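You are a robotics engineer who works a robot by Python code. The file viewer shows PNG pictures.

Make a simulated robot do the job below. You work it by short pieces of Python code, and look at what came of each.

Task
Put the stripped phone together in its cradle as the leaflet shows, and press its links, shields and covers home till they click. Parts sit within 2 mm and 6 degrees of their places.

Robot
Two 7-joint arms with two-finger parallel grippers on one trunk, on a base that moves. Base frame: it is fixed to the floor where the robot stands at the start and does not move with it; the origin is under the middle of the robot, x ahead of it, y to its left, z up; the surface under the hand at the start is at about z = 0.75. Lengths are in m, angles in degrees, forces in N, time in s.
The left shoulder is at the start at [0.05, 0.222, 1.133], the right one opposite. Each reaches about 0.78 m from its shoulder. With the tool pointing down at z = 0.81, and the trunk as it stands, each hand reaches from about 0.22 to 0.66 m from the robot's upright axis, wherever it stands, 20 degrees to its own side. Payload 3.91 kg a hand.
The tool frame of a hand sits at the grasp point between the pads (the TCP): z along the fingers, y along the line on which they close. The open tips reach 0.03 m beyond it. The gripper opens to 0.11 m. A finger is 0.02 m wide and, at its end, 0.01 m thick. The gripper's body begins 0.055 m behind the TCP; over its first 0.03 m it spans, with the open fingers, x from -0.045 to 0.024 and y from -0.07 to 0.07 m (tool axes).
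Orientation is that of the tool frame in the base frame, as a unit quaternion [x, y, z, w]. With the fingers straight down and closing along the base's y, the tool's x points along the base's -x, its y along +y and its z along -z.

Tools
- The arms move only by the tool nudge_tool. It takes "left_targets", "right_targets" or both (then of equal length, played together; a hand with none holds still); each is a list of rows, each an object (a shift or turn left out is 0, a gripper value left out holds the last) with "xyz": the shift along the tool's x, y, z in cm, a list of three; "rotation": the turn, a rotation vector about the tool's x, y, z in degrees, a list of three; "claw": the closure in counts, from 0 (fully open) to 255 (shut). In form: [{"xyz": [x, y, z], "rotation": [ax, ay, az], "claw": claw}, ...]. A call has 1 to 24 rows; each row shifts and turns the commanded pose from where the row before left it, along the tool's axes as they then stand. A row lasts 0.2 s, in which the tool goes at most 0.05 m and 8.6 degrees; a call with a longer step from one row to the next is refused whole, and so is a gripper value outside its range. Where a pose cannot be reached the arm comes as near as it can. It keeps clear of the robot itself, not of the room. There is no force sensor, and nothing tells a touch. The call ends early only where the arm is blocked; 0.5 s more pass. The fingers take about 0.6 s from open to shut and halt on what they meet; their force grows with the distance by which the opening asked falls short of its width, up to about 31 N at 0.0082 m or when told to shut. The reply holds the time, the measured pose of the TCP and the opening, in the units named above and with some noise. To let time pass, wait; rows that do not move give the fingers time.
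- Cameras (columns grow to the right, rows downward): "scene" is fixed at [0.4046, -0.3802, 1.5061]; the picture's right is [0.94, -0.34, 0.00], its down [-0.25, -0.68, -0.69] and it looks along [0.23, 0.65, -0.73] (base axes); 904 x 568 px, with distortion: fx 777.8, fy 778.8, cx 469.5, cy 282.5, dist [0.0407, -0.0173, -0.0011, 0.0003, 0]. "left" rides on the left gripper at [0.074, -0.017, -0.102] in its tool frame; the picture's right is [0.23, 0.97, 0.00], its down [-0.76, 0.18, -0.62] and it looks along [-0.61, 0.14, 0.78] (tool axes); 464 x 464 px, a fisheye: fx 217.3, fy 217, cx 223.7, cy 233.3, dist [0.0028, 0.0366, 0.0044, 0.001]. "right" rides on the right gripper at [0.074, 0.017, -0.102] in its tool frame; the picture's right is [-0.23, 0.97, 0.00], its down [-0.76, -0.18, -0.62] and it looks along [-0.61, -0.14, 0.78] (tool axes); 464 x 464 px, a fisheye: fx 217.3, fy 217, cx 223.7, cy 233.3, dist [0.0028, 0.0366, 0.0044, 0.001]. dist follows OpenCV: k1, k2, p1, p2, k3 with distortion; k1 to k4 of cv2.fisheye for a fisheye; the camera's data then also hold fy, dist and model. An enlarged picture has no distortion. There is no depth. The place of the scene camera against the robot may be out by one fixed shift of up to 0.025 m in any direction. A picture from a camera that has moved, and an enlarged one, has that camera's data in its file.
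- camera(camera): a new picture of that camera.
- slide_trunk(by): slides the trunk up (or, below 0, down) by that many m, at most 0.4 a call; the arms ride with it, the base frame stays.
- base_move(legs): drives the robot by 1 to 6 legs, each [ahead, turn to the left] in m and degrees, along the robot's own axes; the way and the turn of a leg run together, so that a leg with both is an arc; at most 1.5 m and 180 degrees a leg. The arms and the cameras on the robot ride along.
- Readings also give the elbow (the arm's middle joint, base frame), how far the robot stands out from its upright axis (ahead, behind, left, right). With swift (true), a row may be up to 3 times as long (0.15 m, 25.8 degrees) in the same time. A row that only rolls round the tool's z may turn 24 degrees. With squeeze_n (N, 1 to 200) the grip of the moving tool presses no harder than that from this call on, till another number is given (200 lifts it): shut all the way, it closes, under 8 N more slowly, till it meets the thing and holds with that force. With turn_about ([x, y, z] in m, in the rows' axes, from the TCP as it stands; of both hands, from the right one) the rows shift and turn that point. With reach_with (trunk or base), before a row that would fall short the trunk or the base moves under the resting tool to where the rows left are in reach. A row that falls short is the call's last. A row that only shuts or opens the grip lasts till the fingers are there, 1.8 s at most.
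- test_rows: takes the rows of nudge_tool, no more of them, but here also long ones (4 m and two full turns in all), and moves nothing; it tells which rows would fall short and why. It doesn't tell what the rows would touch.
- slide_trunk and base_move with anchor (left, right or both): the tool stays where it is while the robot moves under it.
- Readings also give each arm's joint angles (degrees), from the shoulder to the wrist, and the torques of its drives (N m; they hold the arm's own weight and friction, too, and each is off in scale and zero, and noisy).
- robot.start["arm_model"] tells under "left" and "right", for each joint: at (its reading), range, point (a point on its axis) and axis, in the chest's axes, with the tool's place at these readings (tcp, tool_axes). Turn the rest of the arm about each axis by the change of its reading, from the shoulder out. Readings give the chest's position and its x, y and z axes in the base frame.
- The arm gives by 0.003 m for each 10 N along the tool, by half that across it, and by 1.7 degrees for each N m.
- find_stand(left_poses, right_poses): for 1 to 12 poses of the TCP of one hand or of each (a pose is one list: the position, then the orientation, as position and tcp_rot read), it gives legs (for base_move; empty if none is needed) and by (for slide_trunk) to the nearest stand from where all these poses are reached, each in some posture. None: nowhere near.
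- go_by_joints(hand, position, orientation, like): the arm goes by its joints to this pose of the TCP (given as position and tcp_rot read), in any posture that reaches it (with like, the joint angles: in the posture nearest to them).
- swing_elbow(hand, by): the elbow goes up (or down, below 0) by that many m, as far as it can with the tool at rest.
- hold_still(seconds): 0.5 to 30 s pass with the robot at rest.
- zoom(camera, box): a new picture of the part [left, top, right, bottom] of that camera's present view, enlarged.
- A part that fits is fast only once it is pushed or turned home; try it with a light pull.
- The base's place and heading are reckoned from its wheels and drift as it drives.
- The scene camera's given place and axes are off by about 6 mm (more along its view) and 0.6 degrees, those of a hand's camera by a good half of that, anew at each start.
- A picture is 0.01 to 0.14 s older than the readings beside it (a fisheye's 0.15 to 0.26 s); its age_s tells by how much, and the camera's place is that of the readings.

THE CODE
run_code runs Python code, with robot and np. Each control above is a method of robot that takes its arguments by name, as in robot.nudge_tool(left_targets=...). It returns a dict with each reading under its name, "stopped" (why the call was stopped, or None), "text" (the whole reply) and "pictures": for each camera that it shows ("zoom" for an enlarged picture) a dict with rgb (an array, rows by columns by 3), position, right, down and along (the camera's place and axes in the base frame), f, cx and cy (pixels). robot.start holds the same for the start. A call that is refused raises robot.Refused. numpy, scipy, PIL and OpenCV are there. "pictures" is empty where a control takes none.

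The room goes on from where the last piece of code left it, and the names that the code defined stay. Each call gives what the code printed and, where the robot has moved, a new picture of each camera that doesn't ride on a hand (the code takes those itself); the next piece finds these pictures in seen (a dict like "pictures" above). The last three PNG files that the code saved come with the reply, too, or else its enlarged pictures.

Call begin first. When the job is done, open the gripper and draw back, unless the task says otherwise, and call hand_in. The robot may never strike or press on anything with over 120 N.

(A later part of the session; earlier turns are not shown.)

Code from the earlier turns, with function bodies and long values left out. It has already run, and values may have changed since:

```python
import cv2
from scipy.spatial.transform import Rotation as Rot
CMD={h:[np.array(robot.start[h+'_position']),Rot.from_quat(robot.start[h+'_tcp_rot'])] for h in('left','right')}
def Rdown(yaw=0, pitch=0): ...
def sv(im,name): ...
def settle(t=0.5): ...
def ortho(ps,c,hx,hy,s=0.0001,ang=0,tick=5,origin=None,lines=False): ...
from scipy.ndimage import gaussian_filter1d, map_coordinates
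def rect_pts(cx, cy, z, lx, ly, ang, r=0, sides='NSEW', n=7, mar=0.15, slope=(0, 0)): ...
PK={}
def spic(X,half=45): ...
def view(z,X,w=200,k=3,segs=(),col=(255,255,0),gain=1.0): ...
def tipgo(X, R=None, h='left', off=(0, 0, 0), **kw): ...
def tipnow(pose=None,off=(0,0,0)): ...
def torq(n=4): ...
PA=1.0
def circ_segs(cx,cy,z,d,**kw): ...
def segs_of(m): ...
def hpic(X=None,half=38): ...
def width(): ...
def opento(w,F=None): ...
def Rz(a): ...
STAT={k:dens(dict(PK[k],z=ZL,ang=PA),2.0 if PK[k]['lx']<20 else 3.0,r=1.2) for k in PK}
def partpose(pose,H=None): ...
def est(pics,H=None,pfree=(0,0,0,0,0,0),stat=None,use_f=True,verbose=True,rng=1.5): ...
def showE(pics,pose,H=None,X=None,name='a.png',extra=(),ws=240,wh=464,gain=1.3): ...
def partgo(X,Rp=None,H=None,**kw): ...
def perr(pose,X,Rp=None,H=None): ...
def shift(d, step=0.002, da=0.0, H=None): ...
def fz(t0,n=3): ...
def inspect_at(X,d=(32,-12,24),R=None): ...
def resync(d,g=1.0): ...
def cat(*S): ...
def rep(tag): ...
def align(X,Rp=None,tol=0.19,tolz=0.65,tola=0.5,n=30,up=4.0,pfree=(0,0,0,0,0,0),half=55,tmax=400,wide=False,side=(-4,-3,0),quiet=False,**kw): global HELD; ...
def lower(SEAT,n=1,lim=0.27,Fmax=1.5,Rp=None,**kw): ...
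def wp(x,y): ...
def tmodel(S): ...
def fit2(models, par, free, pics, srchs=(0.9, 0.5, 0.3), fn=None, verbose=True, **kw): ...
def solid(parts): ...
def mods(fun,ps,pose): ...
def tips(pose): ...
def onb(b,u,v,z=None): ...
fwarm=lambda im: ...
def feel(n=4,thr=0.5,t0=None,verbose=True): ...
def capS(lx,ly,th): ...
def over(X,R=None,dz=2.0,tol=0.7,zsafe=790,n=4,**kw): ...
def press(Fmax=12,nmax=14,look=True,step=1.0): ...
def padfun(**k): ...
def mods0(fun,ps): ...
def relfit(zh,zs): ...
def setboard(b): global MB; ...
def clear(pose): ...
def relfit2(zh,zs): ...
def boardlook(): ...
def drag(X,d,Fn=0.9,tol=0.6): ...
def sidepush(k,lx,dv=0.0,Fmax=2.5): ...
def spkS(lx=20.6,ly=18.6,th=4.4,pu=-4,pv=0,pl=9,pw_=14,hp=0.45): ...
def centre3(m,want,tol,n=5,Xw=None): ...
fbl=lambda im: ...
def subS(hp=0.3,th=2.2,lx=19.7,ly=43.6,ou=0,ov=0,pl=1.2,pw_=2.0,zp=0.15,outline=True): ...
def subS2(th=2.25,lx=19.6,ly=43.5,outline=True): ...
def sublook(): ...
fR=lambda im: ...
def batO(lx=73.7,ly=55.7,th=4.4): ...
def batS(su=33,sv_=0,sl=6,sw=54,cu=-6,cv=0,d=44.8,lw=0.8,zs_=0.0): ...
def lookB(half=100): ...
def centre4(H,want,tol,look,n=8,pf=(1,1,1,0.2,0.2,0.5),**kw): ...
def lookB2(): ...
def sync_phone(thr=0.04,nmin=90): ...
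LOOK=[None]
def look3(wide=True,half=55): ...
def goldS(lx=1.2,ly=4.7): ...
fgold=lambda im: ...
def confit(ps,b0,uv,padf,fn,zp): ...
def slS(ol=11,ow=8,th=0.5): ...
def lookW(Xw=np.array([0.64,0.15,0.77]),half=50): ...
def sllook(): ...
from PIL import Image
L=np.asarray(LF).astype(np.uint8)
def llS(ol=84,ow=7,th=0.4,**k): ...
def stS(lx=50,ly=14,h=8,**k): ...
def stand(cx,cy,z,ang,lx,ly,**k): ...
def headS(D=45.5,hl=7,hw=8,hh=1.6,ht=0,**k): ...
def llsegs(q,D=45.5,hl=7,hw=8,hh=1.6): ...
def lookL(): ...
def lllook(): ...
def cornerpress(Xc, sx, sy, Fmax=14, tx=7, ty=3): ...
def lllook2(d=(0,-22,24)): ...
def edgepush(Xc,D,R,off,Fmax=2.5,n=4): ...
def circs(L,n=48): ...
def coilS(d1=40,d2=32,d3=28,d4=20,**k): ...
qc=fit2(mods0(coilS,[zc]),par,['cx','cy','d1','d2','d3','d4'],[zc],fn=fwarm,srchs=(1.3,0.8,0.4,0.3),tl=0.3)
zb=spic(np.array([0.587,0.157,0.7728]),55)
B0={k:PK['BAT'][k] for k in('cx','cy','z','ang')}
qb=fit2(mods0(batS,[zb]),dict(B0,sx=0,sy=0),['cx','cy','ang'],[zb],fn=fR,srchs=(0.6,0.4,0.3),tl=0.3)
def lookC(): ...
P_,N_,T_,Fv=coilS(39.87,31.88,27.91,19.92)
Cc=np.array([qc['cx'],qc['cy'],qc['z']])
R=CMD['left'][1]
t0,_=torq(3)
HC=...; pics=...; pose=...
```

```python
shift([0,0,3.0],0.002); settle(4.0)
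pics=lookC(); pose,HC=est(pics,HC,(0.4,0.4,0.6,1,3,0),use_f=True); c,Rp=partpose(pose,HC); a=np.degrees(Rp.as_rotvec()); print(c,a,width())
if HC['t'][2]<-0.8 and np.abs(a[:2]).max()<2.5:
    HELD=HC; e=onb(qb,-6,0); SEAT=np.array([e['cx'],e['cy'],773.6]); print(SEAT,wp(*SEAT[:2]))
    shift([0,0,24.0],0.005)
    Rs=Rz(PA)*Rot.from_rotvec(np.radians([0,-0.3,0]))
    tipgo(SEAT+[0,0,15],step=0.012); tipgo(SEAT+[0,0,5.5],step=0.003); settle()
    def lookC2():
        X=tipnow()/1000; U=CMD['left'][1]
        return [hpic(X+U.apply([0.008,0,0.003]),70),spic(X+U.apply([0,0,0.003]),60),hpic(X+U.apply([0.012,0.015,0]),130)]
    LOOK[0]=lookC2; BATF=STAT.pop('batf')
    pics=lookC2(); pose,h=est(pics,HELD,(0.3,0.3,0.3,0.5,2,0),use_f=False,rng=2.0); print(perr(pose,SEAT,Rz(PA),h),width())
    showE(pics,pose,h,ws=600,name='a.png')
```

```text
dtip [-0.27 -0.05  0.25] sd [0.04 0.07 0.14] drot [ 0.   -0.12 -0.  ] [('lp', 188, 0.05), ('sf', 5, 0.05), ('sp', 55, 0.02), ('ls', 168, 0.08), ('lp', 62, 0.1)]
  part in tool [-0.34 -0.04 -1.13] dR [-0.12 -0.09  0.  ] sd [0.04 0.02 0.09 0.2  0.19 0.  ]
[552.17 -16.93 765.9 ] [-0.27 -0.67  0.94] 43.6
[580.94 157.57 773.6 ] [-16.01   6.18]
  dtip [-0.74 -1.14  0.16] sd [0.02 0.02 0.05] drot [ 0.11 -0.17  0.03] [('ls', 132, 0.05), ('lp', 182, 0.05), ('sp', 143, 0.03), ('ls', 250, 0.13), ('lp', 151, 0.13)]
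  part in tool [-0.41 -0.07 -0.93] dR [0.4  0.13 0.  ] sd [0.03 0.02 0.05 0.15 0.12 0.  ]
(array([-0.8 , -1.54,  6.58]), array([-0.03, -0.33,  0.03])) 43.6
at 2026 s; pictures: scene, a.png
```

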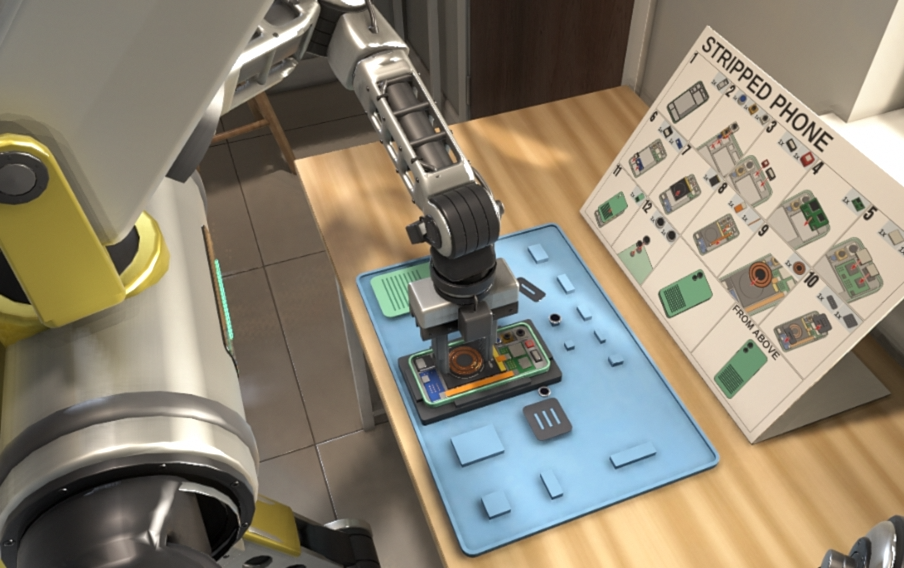

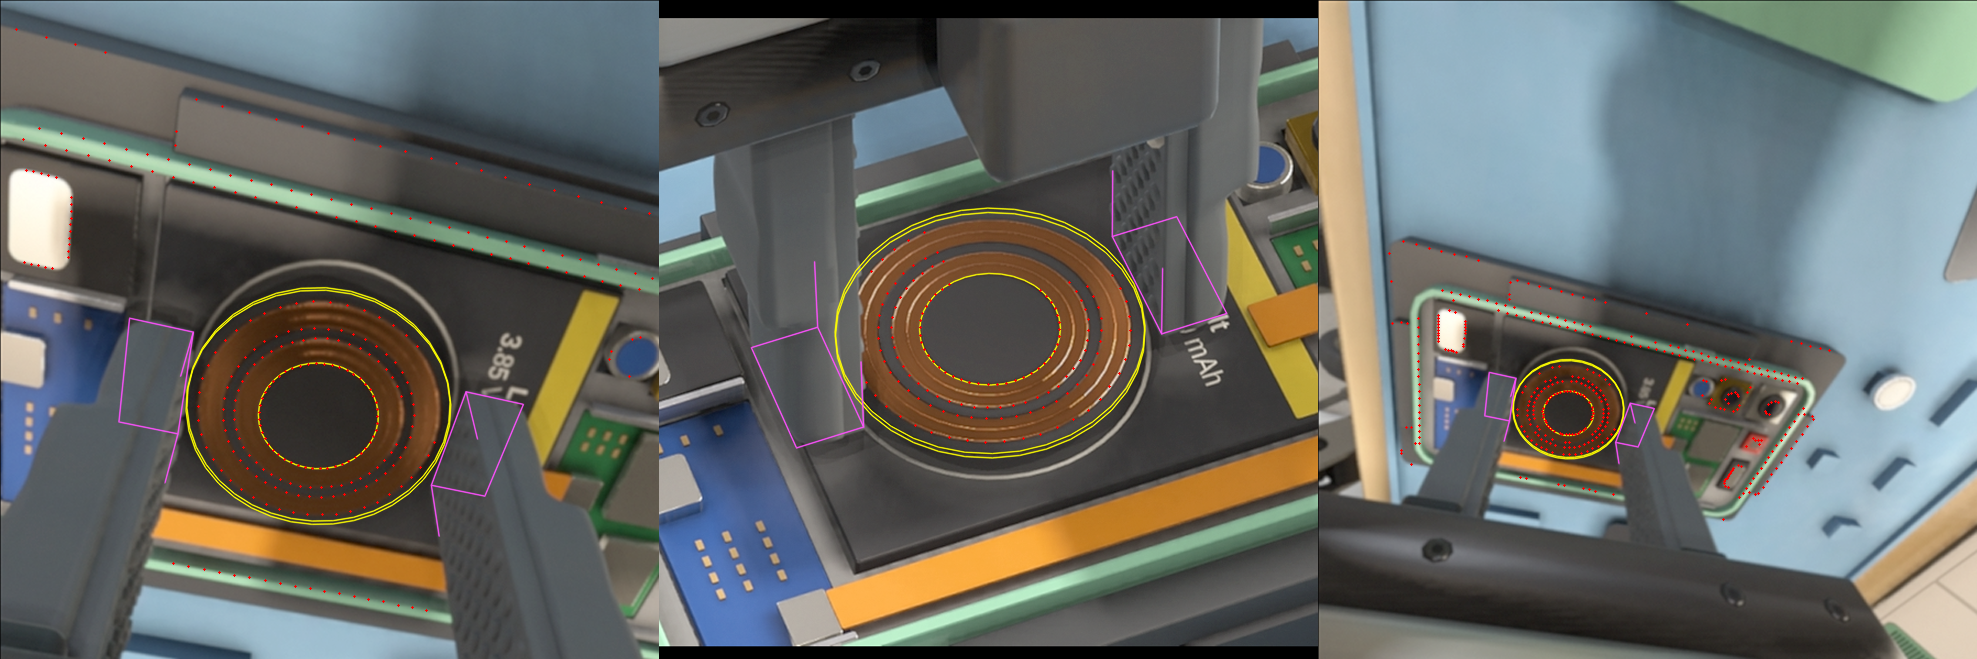

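```python
HELD=h; resync(tipnow(pose)-tipnow(),0.9)
Rs=partpose(CMD['left'])[1]
partgo(SEAT+[0,0,3.1],Rs,step=0.002)
pics,pose,ok=align(SEAT+[0,0,3.1],Rs,tol=0.3,tola=5,n=10,up=3.0)
if ok:
    good,F,pics,pose=lower(SEAT,2,lim=0.5,Fmax=0.8,Rp=Rs)
    pose,h=est(pics,HELD,(0.3,0.3,0.3,0.5,2,0),use_f=False); e,a=perr(pose,SEAT,Rs,h); print(e,a)
    if np.abs(e[:2]).max()<0.55 and e[2]<1.9:
        opento(47,1); settle(); shift([0,0,4.0],0.002); shift([0,0,10.0],0.005); settle(); HELD=None
        X=SEAT/1000; ps=[hpic(X,65),spic(X,60),hpic(X+[0.015,0,0],130)]; pose,_=est(ps,None,use_f=False)
        f=lambda **k:coilS(39.87,31.88,27.91,19.92)
        CO=fit2(mods(f,ps[:2],pose),dict(cx=SEAT[0],cy=SEAT[1],z=773.7,ang=0,sx=0,sy=0),['cx','cy','z','sx','sy'],ps[:2],fn=fwarm,tl=0.3)
        sv(np.hstack([view(ps[0],X,440,2,circ_segs(CO['cx'],CO['cy'],CO['z'],44),gain=1.4),view(ps[1],X,500,1.76,gain=1.4)[:880]]),'a.png')
```

```text
dtip [0.02 0.48 0.38] sd [0.02 0.01 0.02] drot [ 0.11  0.1  -0.02] [('ls', 112, 0.04), ('lp', 180, 0.05), ('sp', 144, 0.03), ('ls', 251, 0.09), ('lp', 151, 0.1)]
0: -0.02 0.47 0.34 a-0.0 | 1: 0.05 0.35 0.14 a-0.1 | 2: -0.26 0.63 0.55 a-0.1 | 3: -0.29 0.70 -0.09 a-0.1 | 4: 0.67 0.13 0.06 a-0.0 | 5: 0.08 -0.18 0.08 a0.0 OK dt [ 0.08 -0.14  0.05] tilt [ 0.11 -0.16] 53
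err [ 0.15 -0.13  2.24] [ 0.07  0.17 -0.05]
F [0.  0.1 0. ]
err [ 0.14 -0.14  1.16] [ 0.11  0.14 -0.06]
F [ 0.1  0.1 -0.1]
  dtip [ 0.14 -0.15 -0.09] sd [0.02 0.03 0.05] drot [ 0.08  0.08 -0.04] [('ls', 107, 0.05), ('lp', 186, 0.05), ('sp', 142, 0.03), ('ls', 244, 0.11), ('lp', 155, 0.1)]
  part in tool [-0.34 -0.07 -1.03] dR [-0.01  0.05  0.  ] sd [0.03 0.02 0.05 0.15 0.12 0.  ]
[ 0.15 -0.12  1.15] [ 0.13  0.07 -0.04]
  dtip [-0.01  0.1  -0.03] sd [0.04 0.02 0.07] drot [ 0.14  0.01 -0.01] [('ls', 128, 0.05), ('ls', 266, 0.13)]
{'cx': 581.15, 'cy': 157.36, 'z': 773.79, 'sx': 0.39, 'sy': -0.11} n [173, 188] med 0.061
at 2051 s; pictures: scene, a.png
```

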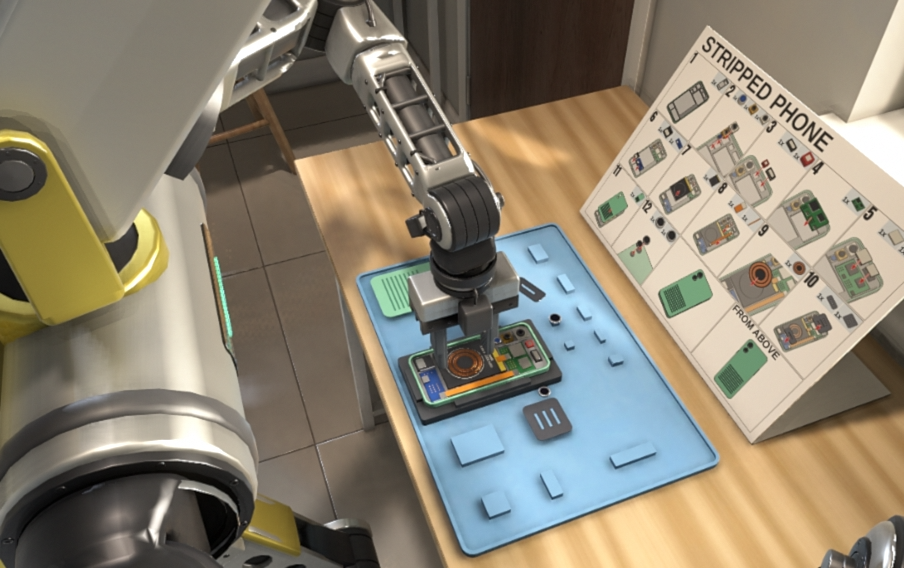

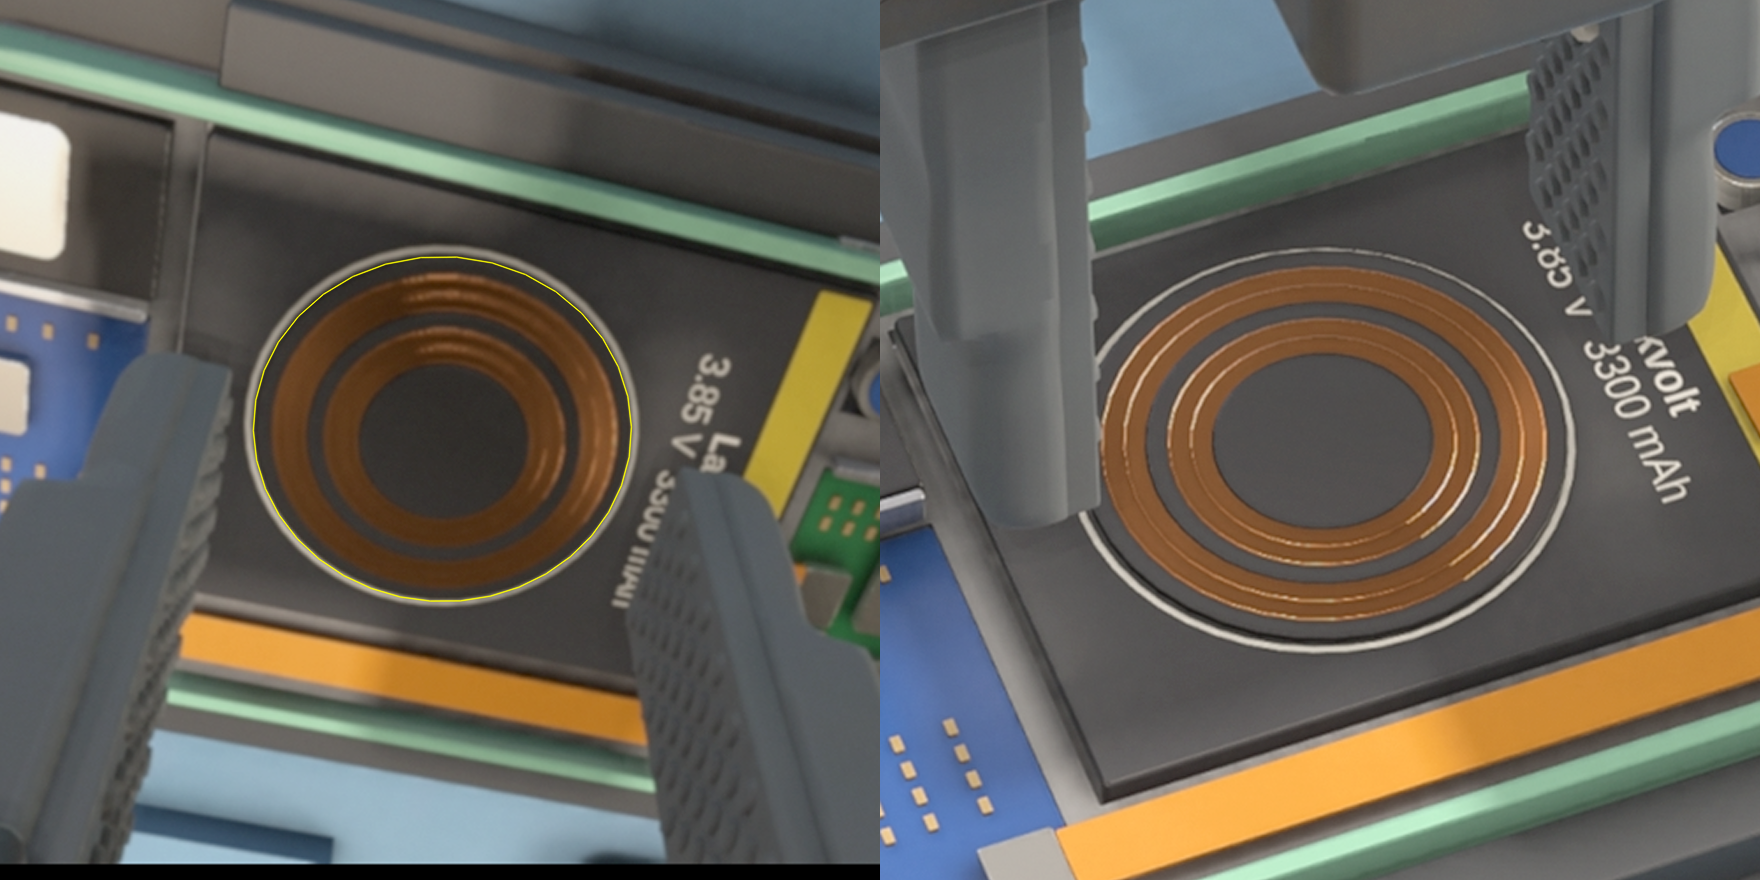

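```python
LOOK[0]=None; opento(0,10)
def colook():
    X=SEAT/1000; zh,zs,zw=inspect_at(SEAT,d=(0,-36,24)); ps=[hpic(X,65),spic(X,60),hpic(X+[0.015,0,0],130)]; pose,_=est(ps,None,use_f=False)
    f=lambda **k:coilS(39.87,31.88,27.91,19.92)
    return fit2(mods(f,ps[:2],pose),dict(cx=SEAT[0],cy=SEAT[1],z=773.7,ang=0,sx=0,sy=0),['cx','cy','z','sx','sy'],ps[:2],fn=fwarm,tl=0.3),ps
pics,pose=over([CO['cx'],CO['cy'],773.7],dz=1.8,tol=0.8)
log,t0,z0=press(7,look=False); shift([0,0,z0-tipnow()[2]],0.002); shift([0,0,10],0.004)
tipgo([560,60,810]); settle(); sync_phone()
zs=spic(SEAT/1000,50); f=lambda **k:coilS(39.87,31.88,27.91,19.92)
CO=fit2(mods0(f,[zs]),dict(CO,z=773.7,sx=0,sy=0),['cx','cy'],[zs],fn=fwarm,tl=0.3); print(wp(CO['cx'],CO['cy']))
zl=spic(np.array([0.7064,0.258,0.7547]),40); zu=spic(np.array([0.6444,0.0594,0.7615]),50)
sv(np.hstack([zs['rgb'],zl['rgb']]),'b.png')
```

```text
dtip [-0.26  0.38  0.23] sd [0.04 0.03 0.07] drot [ 0.07  0.14 -0.  ] [('ls', 66, 0.04), ('ls', 289, 0.08)]
over err [-0.29  0.36  0.23]
cmd 774.7 F [ 0.1 -0.  -0.4] tip nan
cmd 773.7 F [-0.5 -0.1  1.3] tip nan
cmd 772.7 F [-0.6  0.5  4.9] tip nan
cmd 771.7 F [-1.1  0.9  7.4] tip nan
no edges
sync skipped, only 0
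{'cx': 581.73, 'cy': 156.58} n [10] med 0.106
[-15.24   5.18]
at 2069 s; pictures: scene, b.png
```

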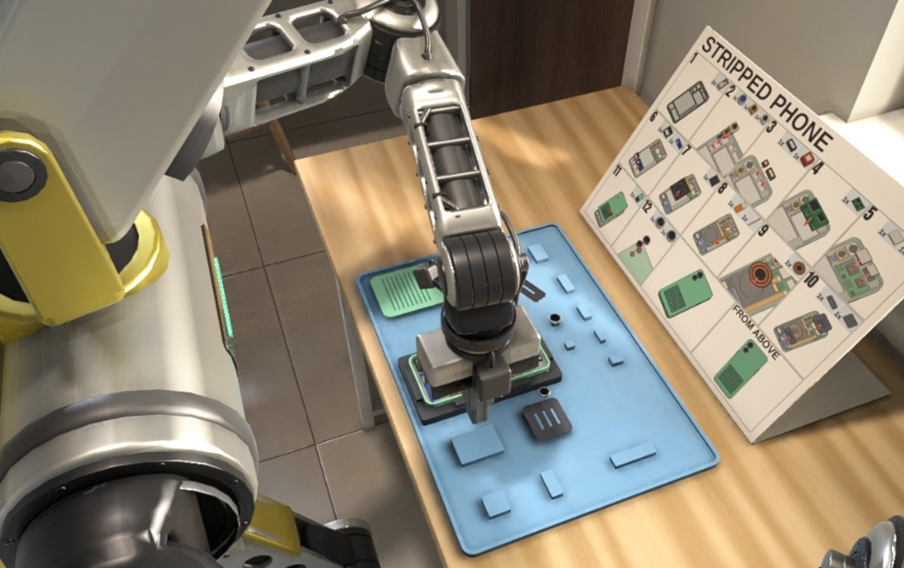

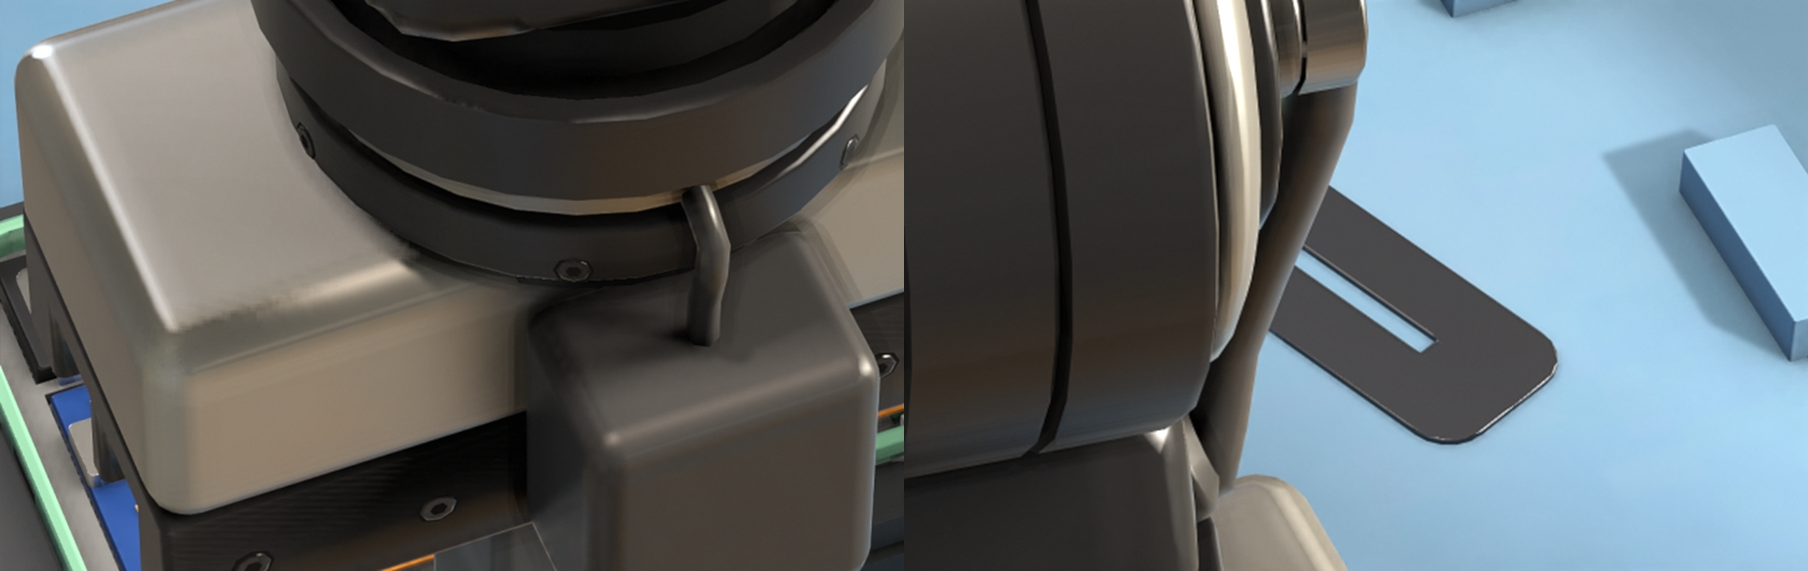

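```python
PARK=np.array([730,20,815.])
tipgo(PARK); settle(); sync_phone()
zs=spic(SEAT/1000,50)
CO=fit2(mods0(f,[zs]),dict(CO,cx=581.15,cy=157.36,z=773.7,sx=0,sy=0),['cx','cy'],[zs],fn=fwarm,tl=0.3); print(wp(CO['cx'],CO['cy']))
zl=spic(np.array([0.7064,0.258,0.7547]),40); zu=spic(np.array([0.6444,0.0594,0.7615]),50)
sv(np.hstack([zs['rgb'],zl['rgb']]),'b.png')
sv(np.hstack([ortho(zl,(0.7064,0.258,0.7547),0.032,0.032,s=0.00007),ortho(zu,(0.6444,0.0594,0.7617),0.032,0.032,s=0.00007)]),'a.png')
```

```text
{'dx': 0.1, 'dy': -0.08, 'da': 0.07} n 248 med 0.008
{'cx': 581.29, 'cy': 157.12} n [192] med 0.02
[-15.76   5.82]
at 2071 s; pictures: scene, b.png, a.png
```

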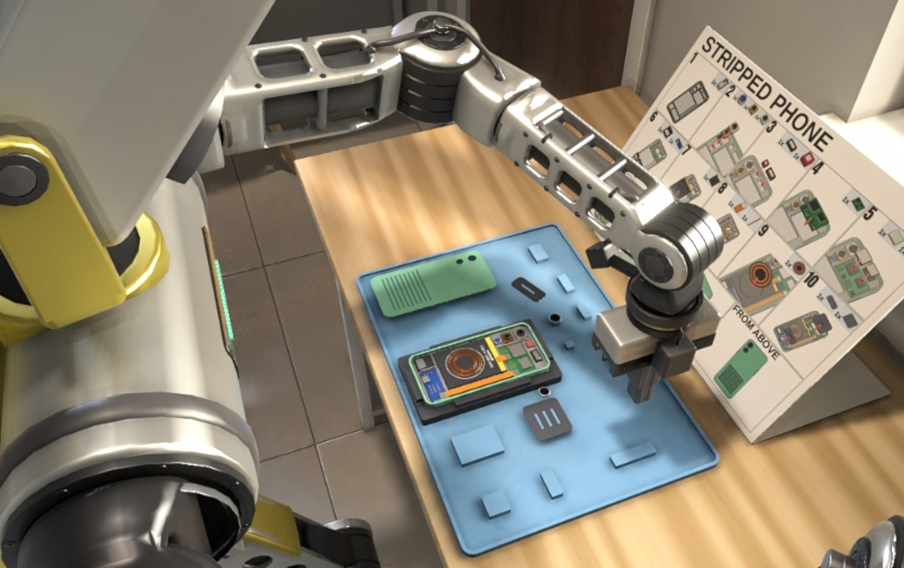

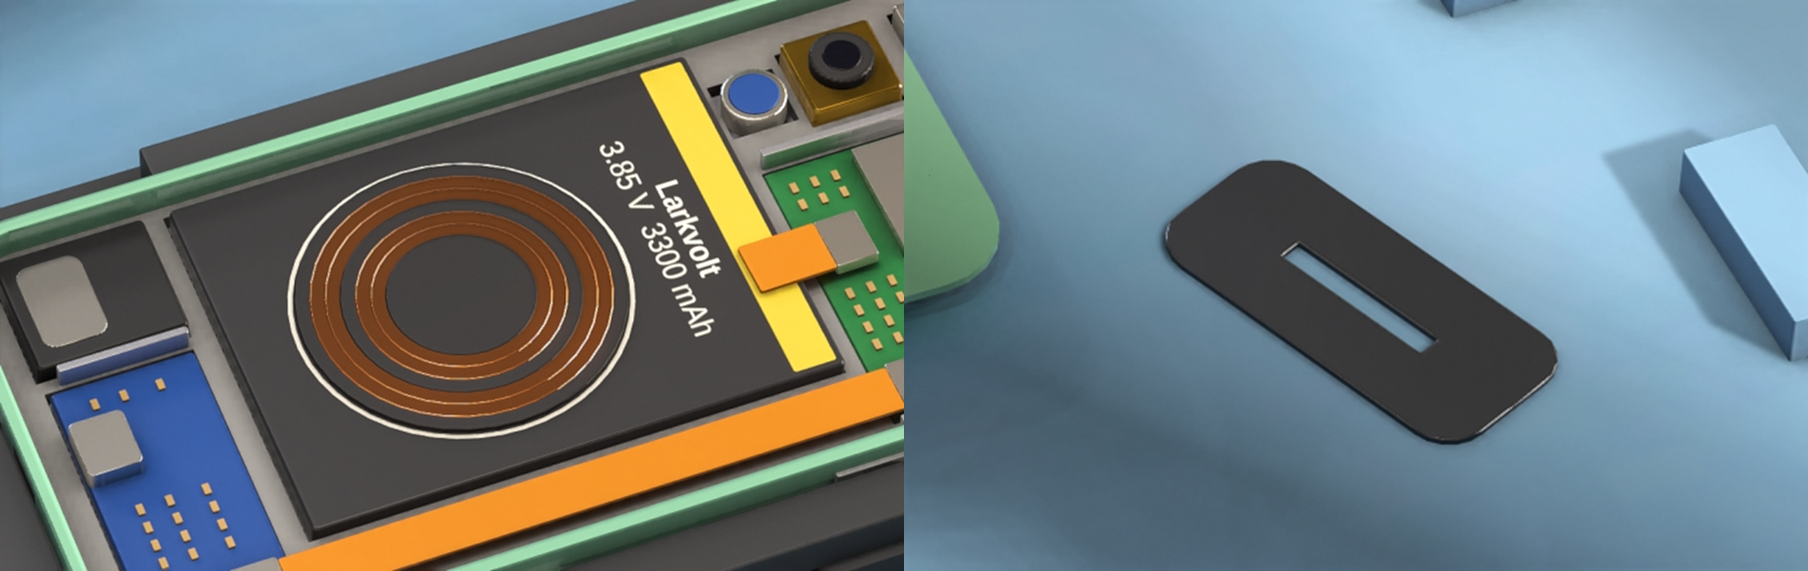

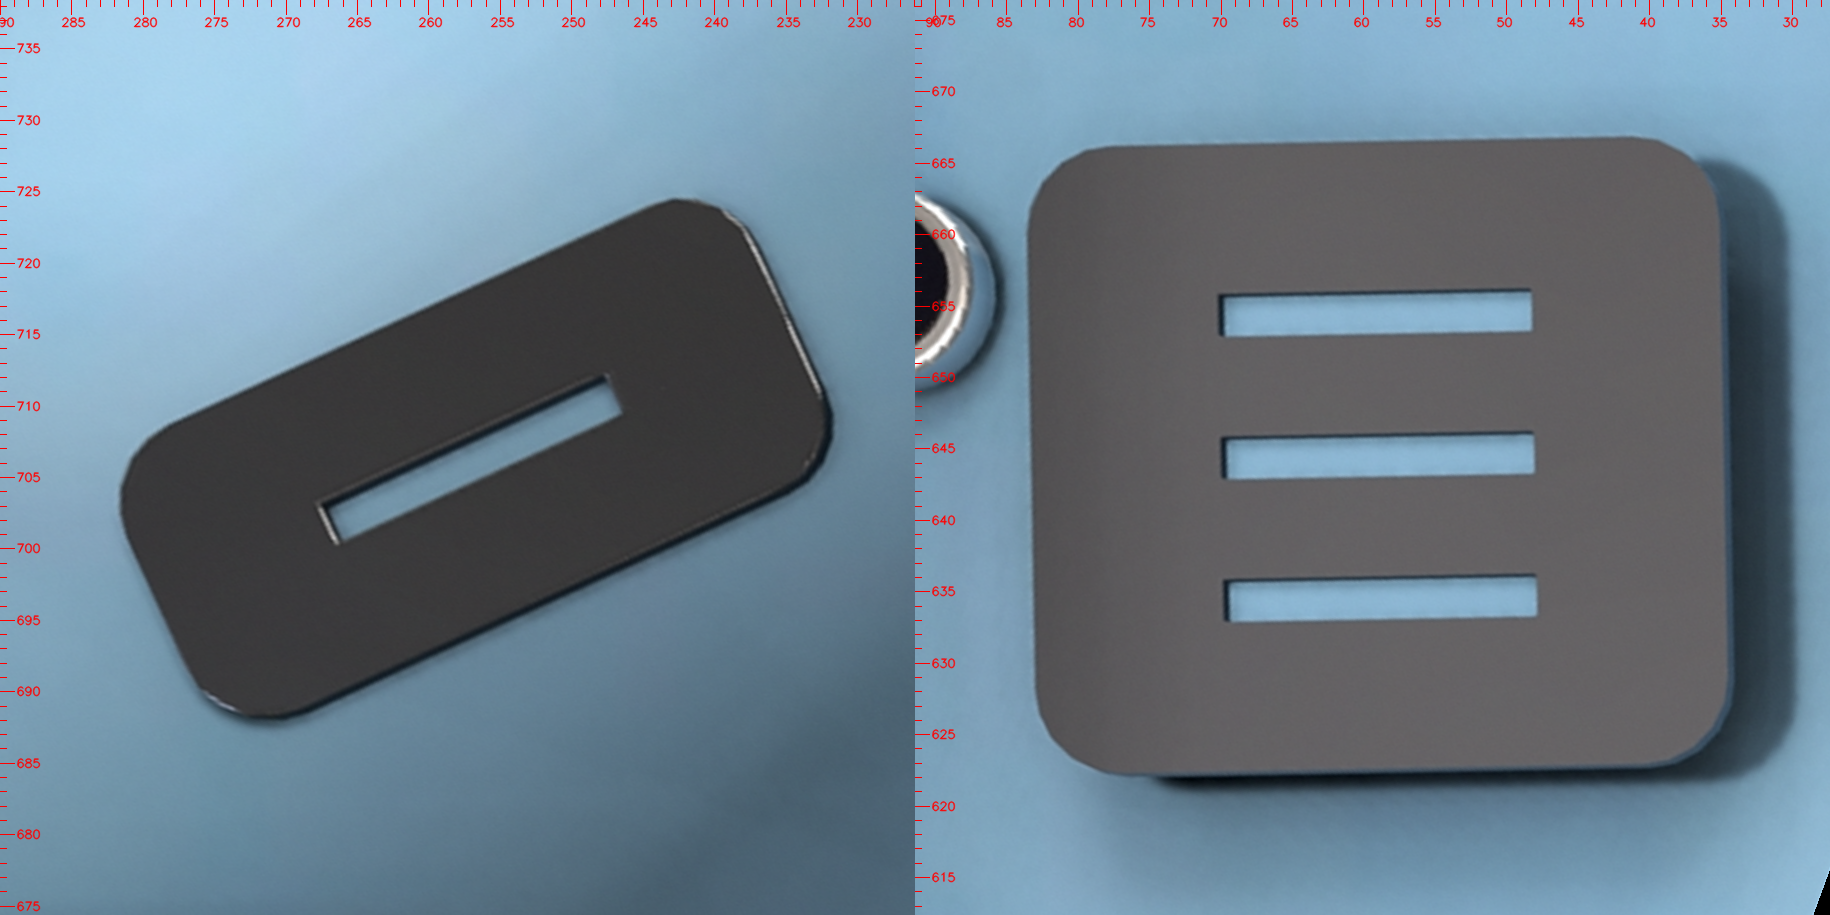

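```python
fneg=lambda im:-im[...,2]
def covS(lx=22,ly=48.4,th=0.8,slots=(0,),sw=3,sl=22,**k):
    o=[solid([(0,0,-th,0,lx,ly,-1,(max(4,int((lx-12)/1.5)),24),6.2)])]
    for u in slots:
        for s in 'NSWE':
            n=12 if s in 'NS' else 2
            for z,f in ((0,1),(-th,-1)):
                P,N,T=rect_pts(u,0,z,sw,sl,0,r=0.8,sides=s,n=n,mar=0.0); o.append((P,N,T,f*N*-1))
    return cat(*o)
def covsegs(q,lx,ly,slots):
    S=segs_of(dict(q,lx=lx,ly=ly))
    for u in slots: S+=segs_of(dict(onb(q,u,0),lx=3,ly=22))
    return S
ql=fit2(mods0(lambda **k:covS(**k),[zl]),dict(cx=706.3,cy=257,z=754.7,ang=23.5,sx=0,sy=0,lx=22,ly=48.4,th=0.8,sw=3,sl=22),['cx','cy','ang','lx','ly','sw','sl'],[zl],fn=fneg,tl=0.3,srchs=(1.2,0.6,0.3))
qu=fit2(mods0(lambda **k:covS(slots=(-10,0,10),**k),[zu]),dict(cx=644.5,cy=59,z=761.7,ang=1,sx=0,sy=0,lx=44,ly=48.4,th=0.8,sw=3,sl=22),['cx','cy','ang','lx','ly','sw','sl'],[zu],fn=fneg,tl=0.3,srchs=(1.2,0.6,0.3))
sv(np.hstack([view(zl,[0.7064,0.257,0.7547],460,2,covsegs(ql,ql['lx'],ql['ly'],(0,)),gain=1.3),view(zu,[0.6444,0.059,0.7617],500,1.84,covsegs(qu,qu['lx'],qu['ly'],(-10,0,10)),gain=1.3)[:920]]),'a.png')
Image.fromarray(L[1010:1490,2420:2860]).resize((1320,1440),Image.BICUBIC).save('lf.png')
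Image.fromarray(L[1640:2130,130:520]).resize((1170,1470),Image.BICUBIC).save('b.png')
```

```text
Traceback (most recent call last):
  File "code198", line 15, in <module>
    ql=fit2(mods0(lambda **k:covS(**k),[zl]),dict(cx=706.3,cy=257,z=754.7,ang=23.5,sx=0,sy=0,lx=22,ly=48.4,th=0.8,sw=3,sl=22),['cx','cy','ang','lx','ly','sw','sl'],[zl],fn=fneg,tl=0.3,srchs=(1.2,0.6,0.3))
  File "code98", line 26, in fit2
    s=least_squares(f,x0,loss='cauchy',f_scale=0.08); par.update(zip(free,s.x))
  File "code98", line 25, in f
    return np.concatenate([((mo(**pp)[0][I]-X)*n).sum(1)*1000 for mo,(I,X,n) in zip(models,E)]+[(x-x0)*0.02])
                             ~~^^^^^^
  File "code103", line 19, in f
    return P[f.ok],R.apply(N)[f.ok],R.apply(T)[f.ok]
           ~^^^^^^
IndexError: boolean index did not match indexed array along axis 0; size of axis is 168 but size of corresponding boolean axis is 176
at 2071 s; pictures: none, as the robot has not moved
```

```python
def covS(lx=22,ly=48.4,th=0.8,slots=(0,),sw=3,sl=22,**k):
    o=[solid([(0,0,-th,0,lx,ly,-1,(8 if len(slots)==1 else 22,24),6.2)])]
    for u in slots:
        for s in 'NSWE':
            n=12 if s in 'NS' else 2
            for z,f in ((0,1),(-th,-1)):
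                P,N,T=rect_pts(u,0,z,sw,sl,0,r=0.8,sides=s,n=n,mar=0.0); o.append((P,N,T,f*N))
    return cat(*o)
ql=fit2(mods0(lambda **k:covS(**k),[zl]),dict(cx=706.3,cy=257,z=754.7,ang=23.5,sx=0,sy=0,lx=22,ly=48.4,th=0.8,sw=3,sl=22),['cx','cy','ang','lx','ly','sw','sl'],[zl],fn=fneg,tl=0.3,srchs=(1.2,0.6,0.3))
qu=fit2(mods0(lambda **k:covS(slots=(-10,0,10),**k),[zu]),dict(cx=644.5,cy=59,z=761.7,ang=1,sx=0,sy=0,lx=44,ly=48.4,th=0.8,sw=3,sl=22),['cx','cy','ang','lx','ly','sw','sl'],[zu],fn=fneg,tl=0.3,srchs=(1.2,0.6,0.3))
sv(np.hstack([view(zl,[0.7064,0.257,0.7547],460,2,covsegs(ql,ql['lx'],ql['ly'],(0,)),gain=1.3),view(zu,[0.6444,0.059,0.7617],500,1.84,covsegs(qu,qu['lx'],qu['ly'],(-10,0,10)),gain=1.3)[:920]]),'a.png')
Image.fromarray(L[1010:1490,2420:2860]).resize((1320,1440),Image.BICUBIC).save('lf.png')
Image.fromarray(L[1640:2130,130:520]).resize((1170,1470),Image.BICUBIC).save('b.png')
```

```text
{'cx': 706.31, 'cy': 257.07, 'ang': 24.49, 'lx': 21.86, 'ly': 48.4, 'sw': 3.08, 'sl': 21.99} n [92] med 0.004
{'cx': 644.56, 'cy': 59.44, 'ang': 1.03, 'lx': 43.94, 'ly': 47.75, 'sw': 3.01, 'sl': 22.86} n [150] med 0.009
at 2071 s; pictures: a.png, lf.png, b.png
```

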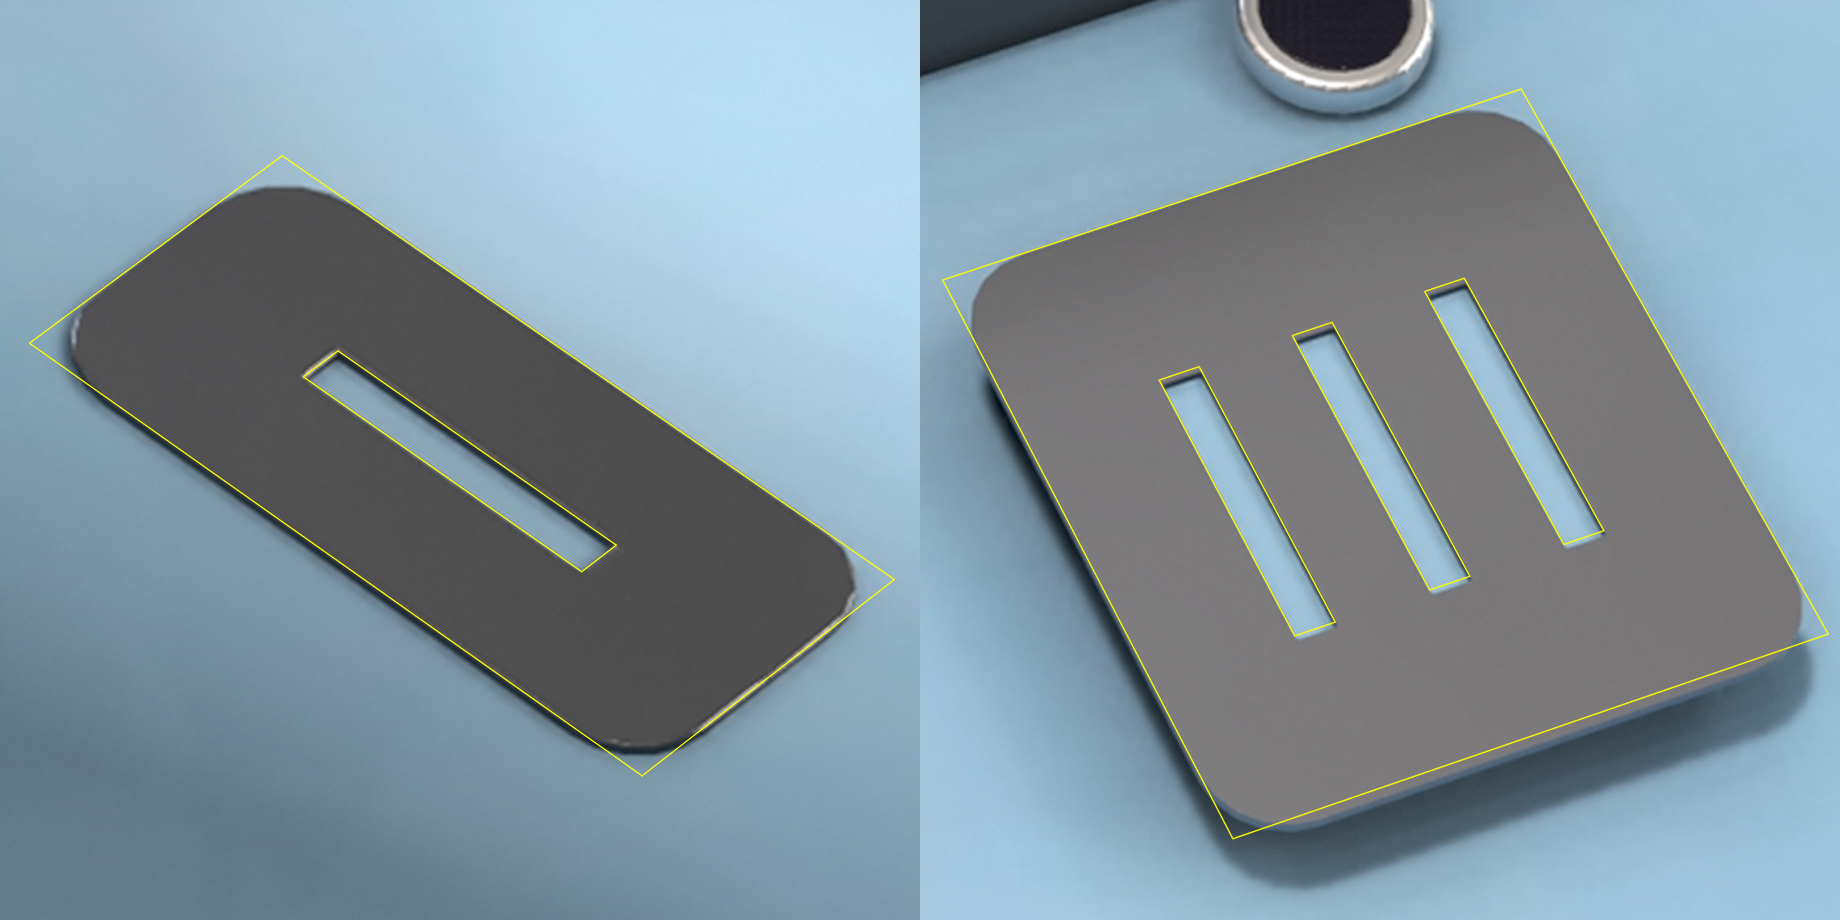

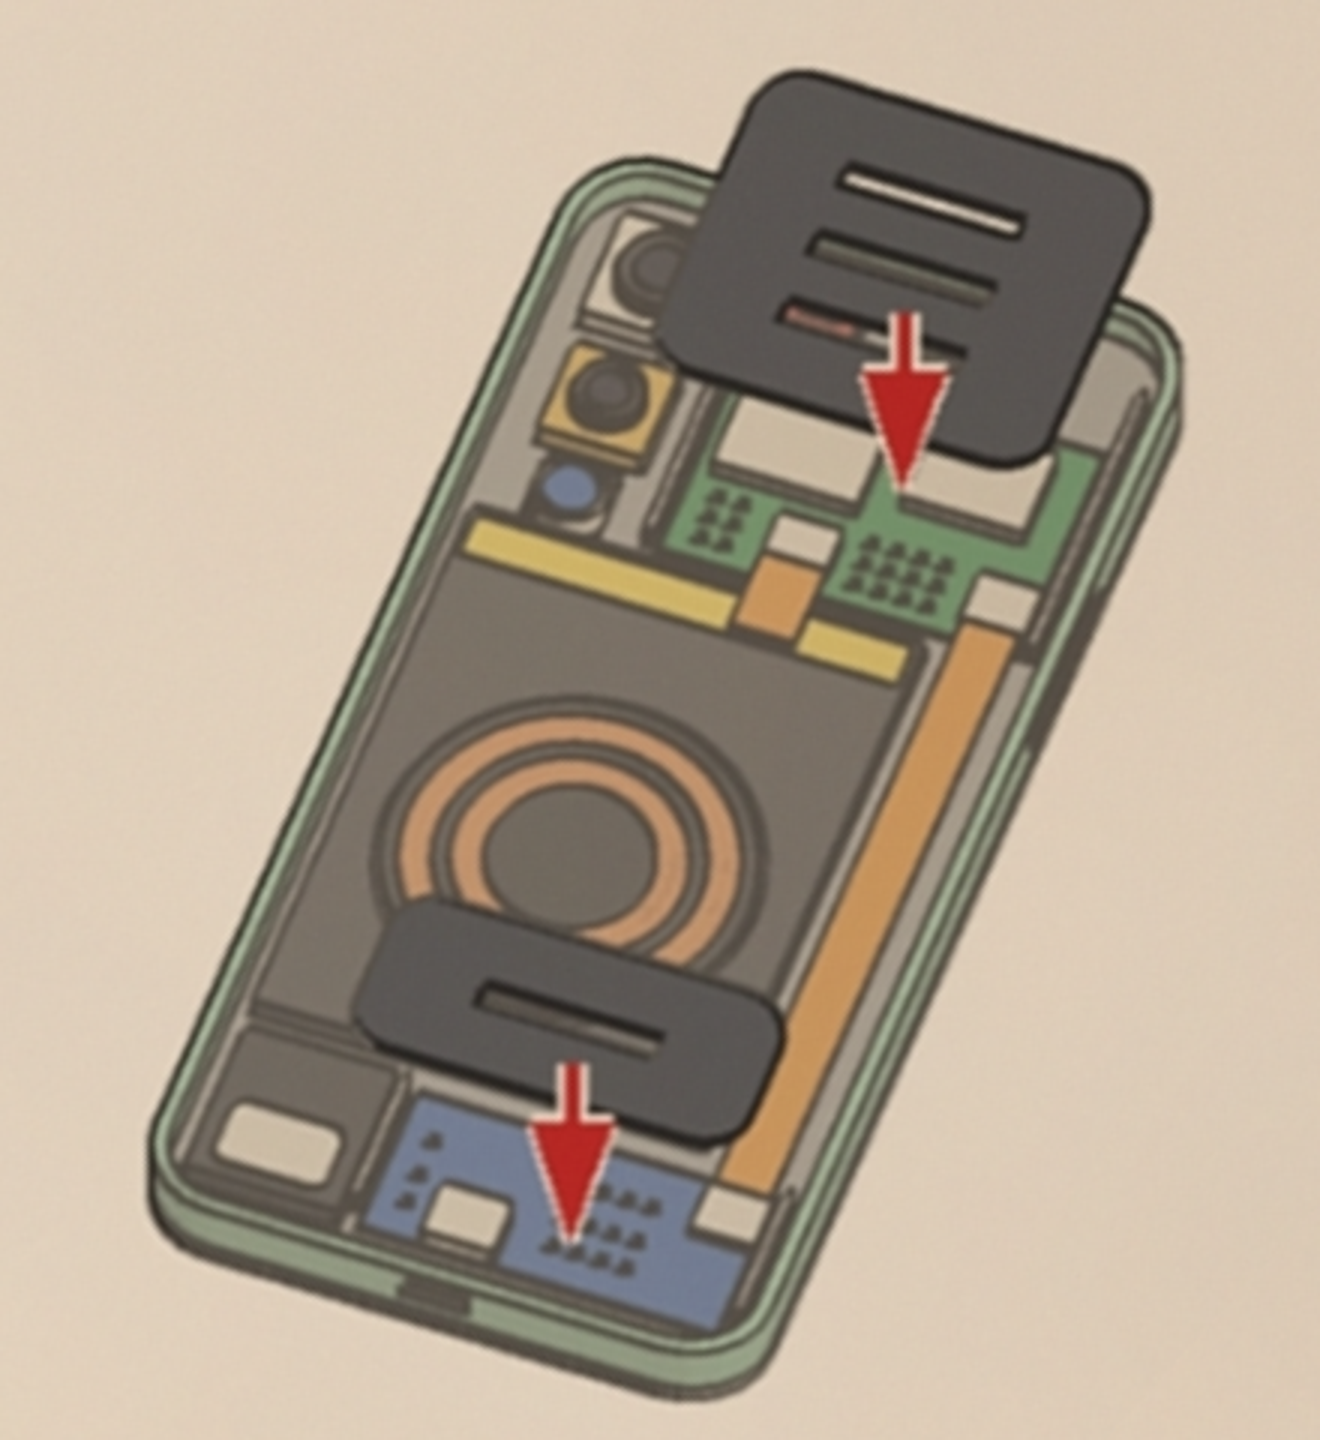

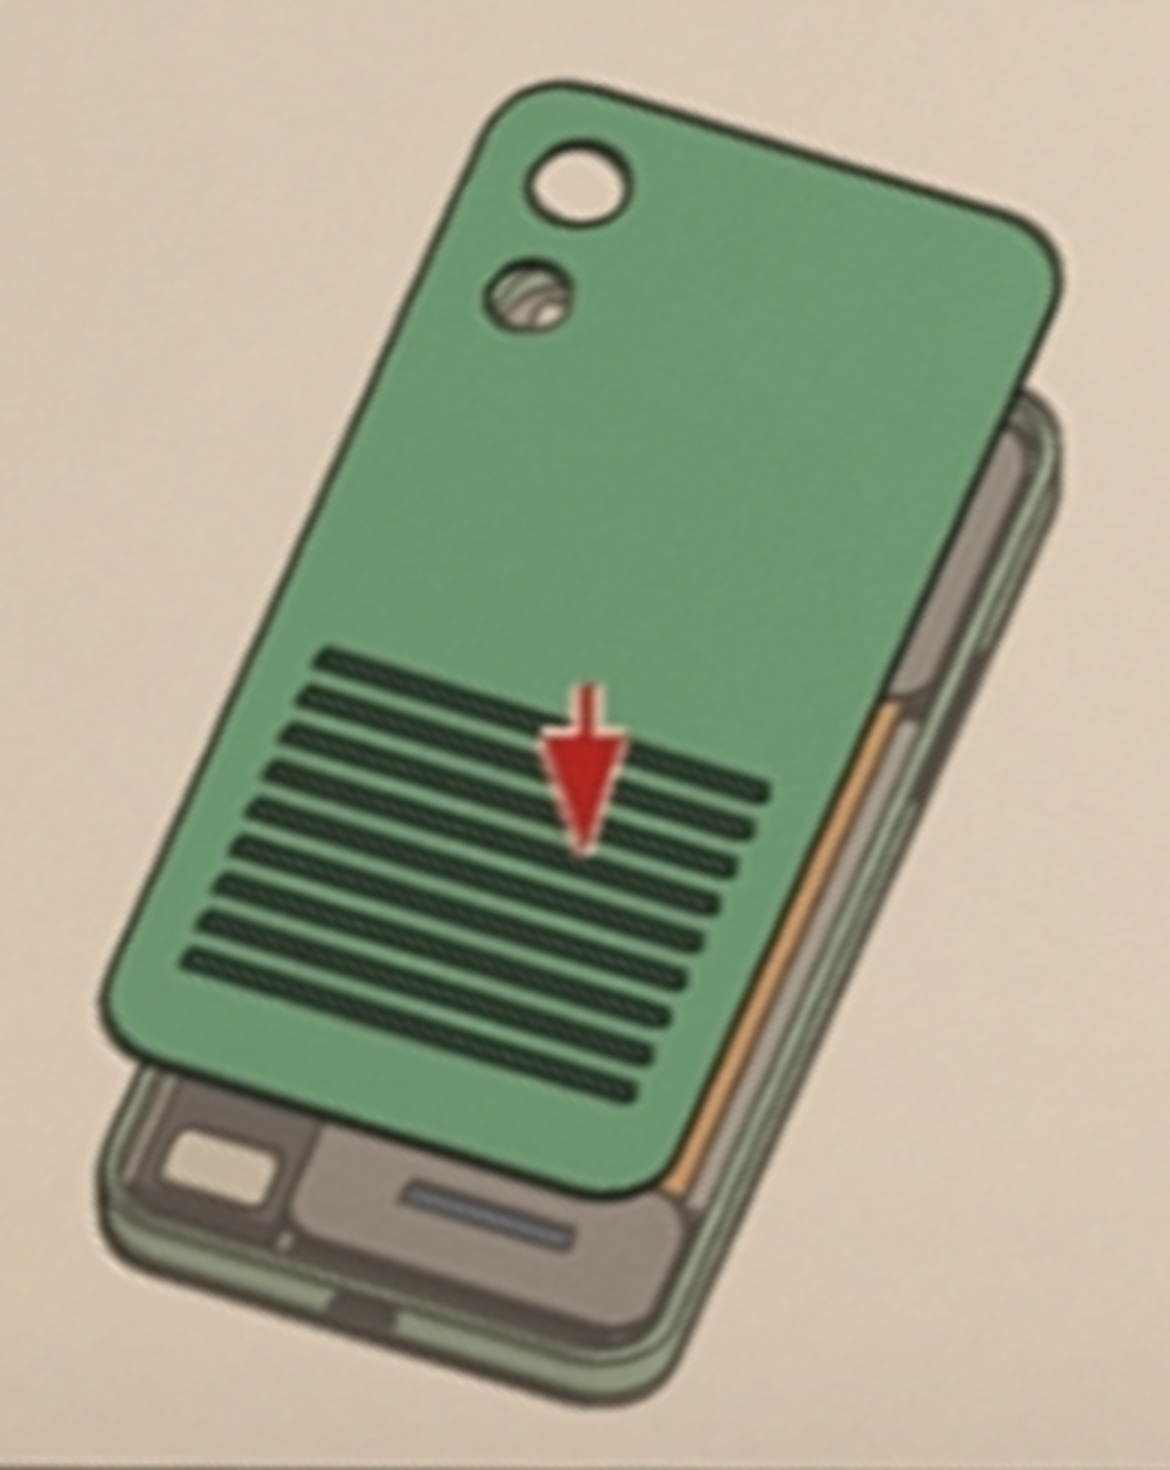

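```python
from scipy.optimize import minimize
G=cv2.GaussianBlur(L.astype(np.float32).max(2),(0,0),0.6)
Gl=G-cv2.GaussianBlur(G,(0,0),1.6)     # dark lines are negative
def rr(u,v,z,lx,ly,r=0.0,n=160):
    o=[]
    for k,(su,sv_) in enumerate(((1,1),(-1,1),(-1,-1),(1,-1))):
        a=np.radians(np.linspace(90*k,90*k+90,8)); o+=list(np.c_[u+su*(lx/2-r)+r*np.cos(a),v+sv_*(ly/2-r)+r*np.sin(a)])
    o=np.array(o+[o[0]]); d=np.r_[0,np.cumsum(np.linalg.norm(np.diff(o,axis=0),axis=1))]; t=np.linspace(0,d[-1],n,endpoint=False)
    return np.c_[np.interp(t,d,o[:,0]),np.interp(t,d,o[:,1]),np.full(n,z)]
def ci(u,v,z,d,n=60): return rr(u,v,z,d,d,d/2,n)
def prj(c,X): return np.c_[c[0]+(c[1]*X[:,0]+c[2]*X[:,1])/50,c[3]+(c[4]*X[:,0]+c[5]*X[:,1])/50+c[6]*X[:,2]/5]
def dark(c,X): q=prj(c,X); return map_coordinates(Gl,[q[:,1],q[:,0]],order=3,prefilter=False).mean()
# z from the rim's top
X10=np.vstack([ci(-16,6,-1.8,d) for d in(40,32,28,20)]+[rr(-10.5,-28.4,-2.2,84,7,0,200),rr(35,-28.4,-2.2,7,8,0,40),rr(-56,-28.4,-2.2,7,8,0,40),rr(35,-4,-2,6,8,0,40),rr(26.5,-4,-2,11,8,0,40),rr(23,6,-2.7,6,54,0,100),rr(0,0,0,156,76,10,400),rr(0,0,0,152,72,8,400)])
c0=np.array([0,50,-136,0,-112.5,-41.5,-8.5]); q=prj(c0,np.array([[-16,6,-1.8]]))[0]; c0[0]=2420+570/3-.33-q[0]; c0[3]=1010+856/3-.33-q[1]
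c10=minimize(lambda c:dark(c,X10),c0,method='Powell').x; print(c10.round(2))
def covX(u,v,z,lx,slots): return np.vstack([rr(u,v,z,lx,48.4,6,200)]+[rr(u+s,v,z,3,22,0,50) for s in slots])
o=[]
for u0,lx,sl in((-60,22,(0,)),(50.5,44,(-10,0,10))):
    r=min((minimize(lambda x:dark(c10,covX(x[0],-10,x[1],lx,sl)),[u0,z0],method='Nelder-Mead') for z0 in np.arange(25,50,2.0)),key=lambda r:r.fun); print(r.x,r.fun); o.append(covX(r.x[0],-10,r.x[1],lx,sl))
def ov(c,Xs,x0,y0,w,h,k=4):
    im=cv2.resize(L[y0:y0+h,x0:x0+w],None,fx=k,fy=k,interpolation=cv2.INTER_CUBIC)
    for p in (prj(c,np.vstack(Xs))-[x0,y0]+.5)*k-.5: cv2.circle(im,tuple(np.round(p*8).astype(int)),7,(0,255,255),-1,cv2.LINE_AA,3)
    return im
sv(ov(c10,[X10]+o,2450,1020,380,470),'a.png')
```

```text
[2641.92   49.47 -135.14 1261.83 -111.81  -41.22   -7.96]
[-60.15  34.18] -10.921677589416504
[51.95 34.2 ] -16.821229934692383
at 2071 s; pictures: a.png
```

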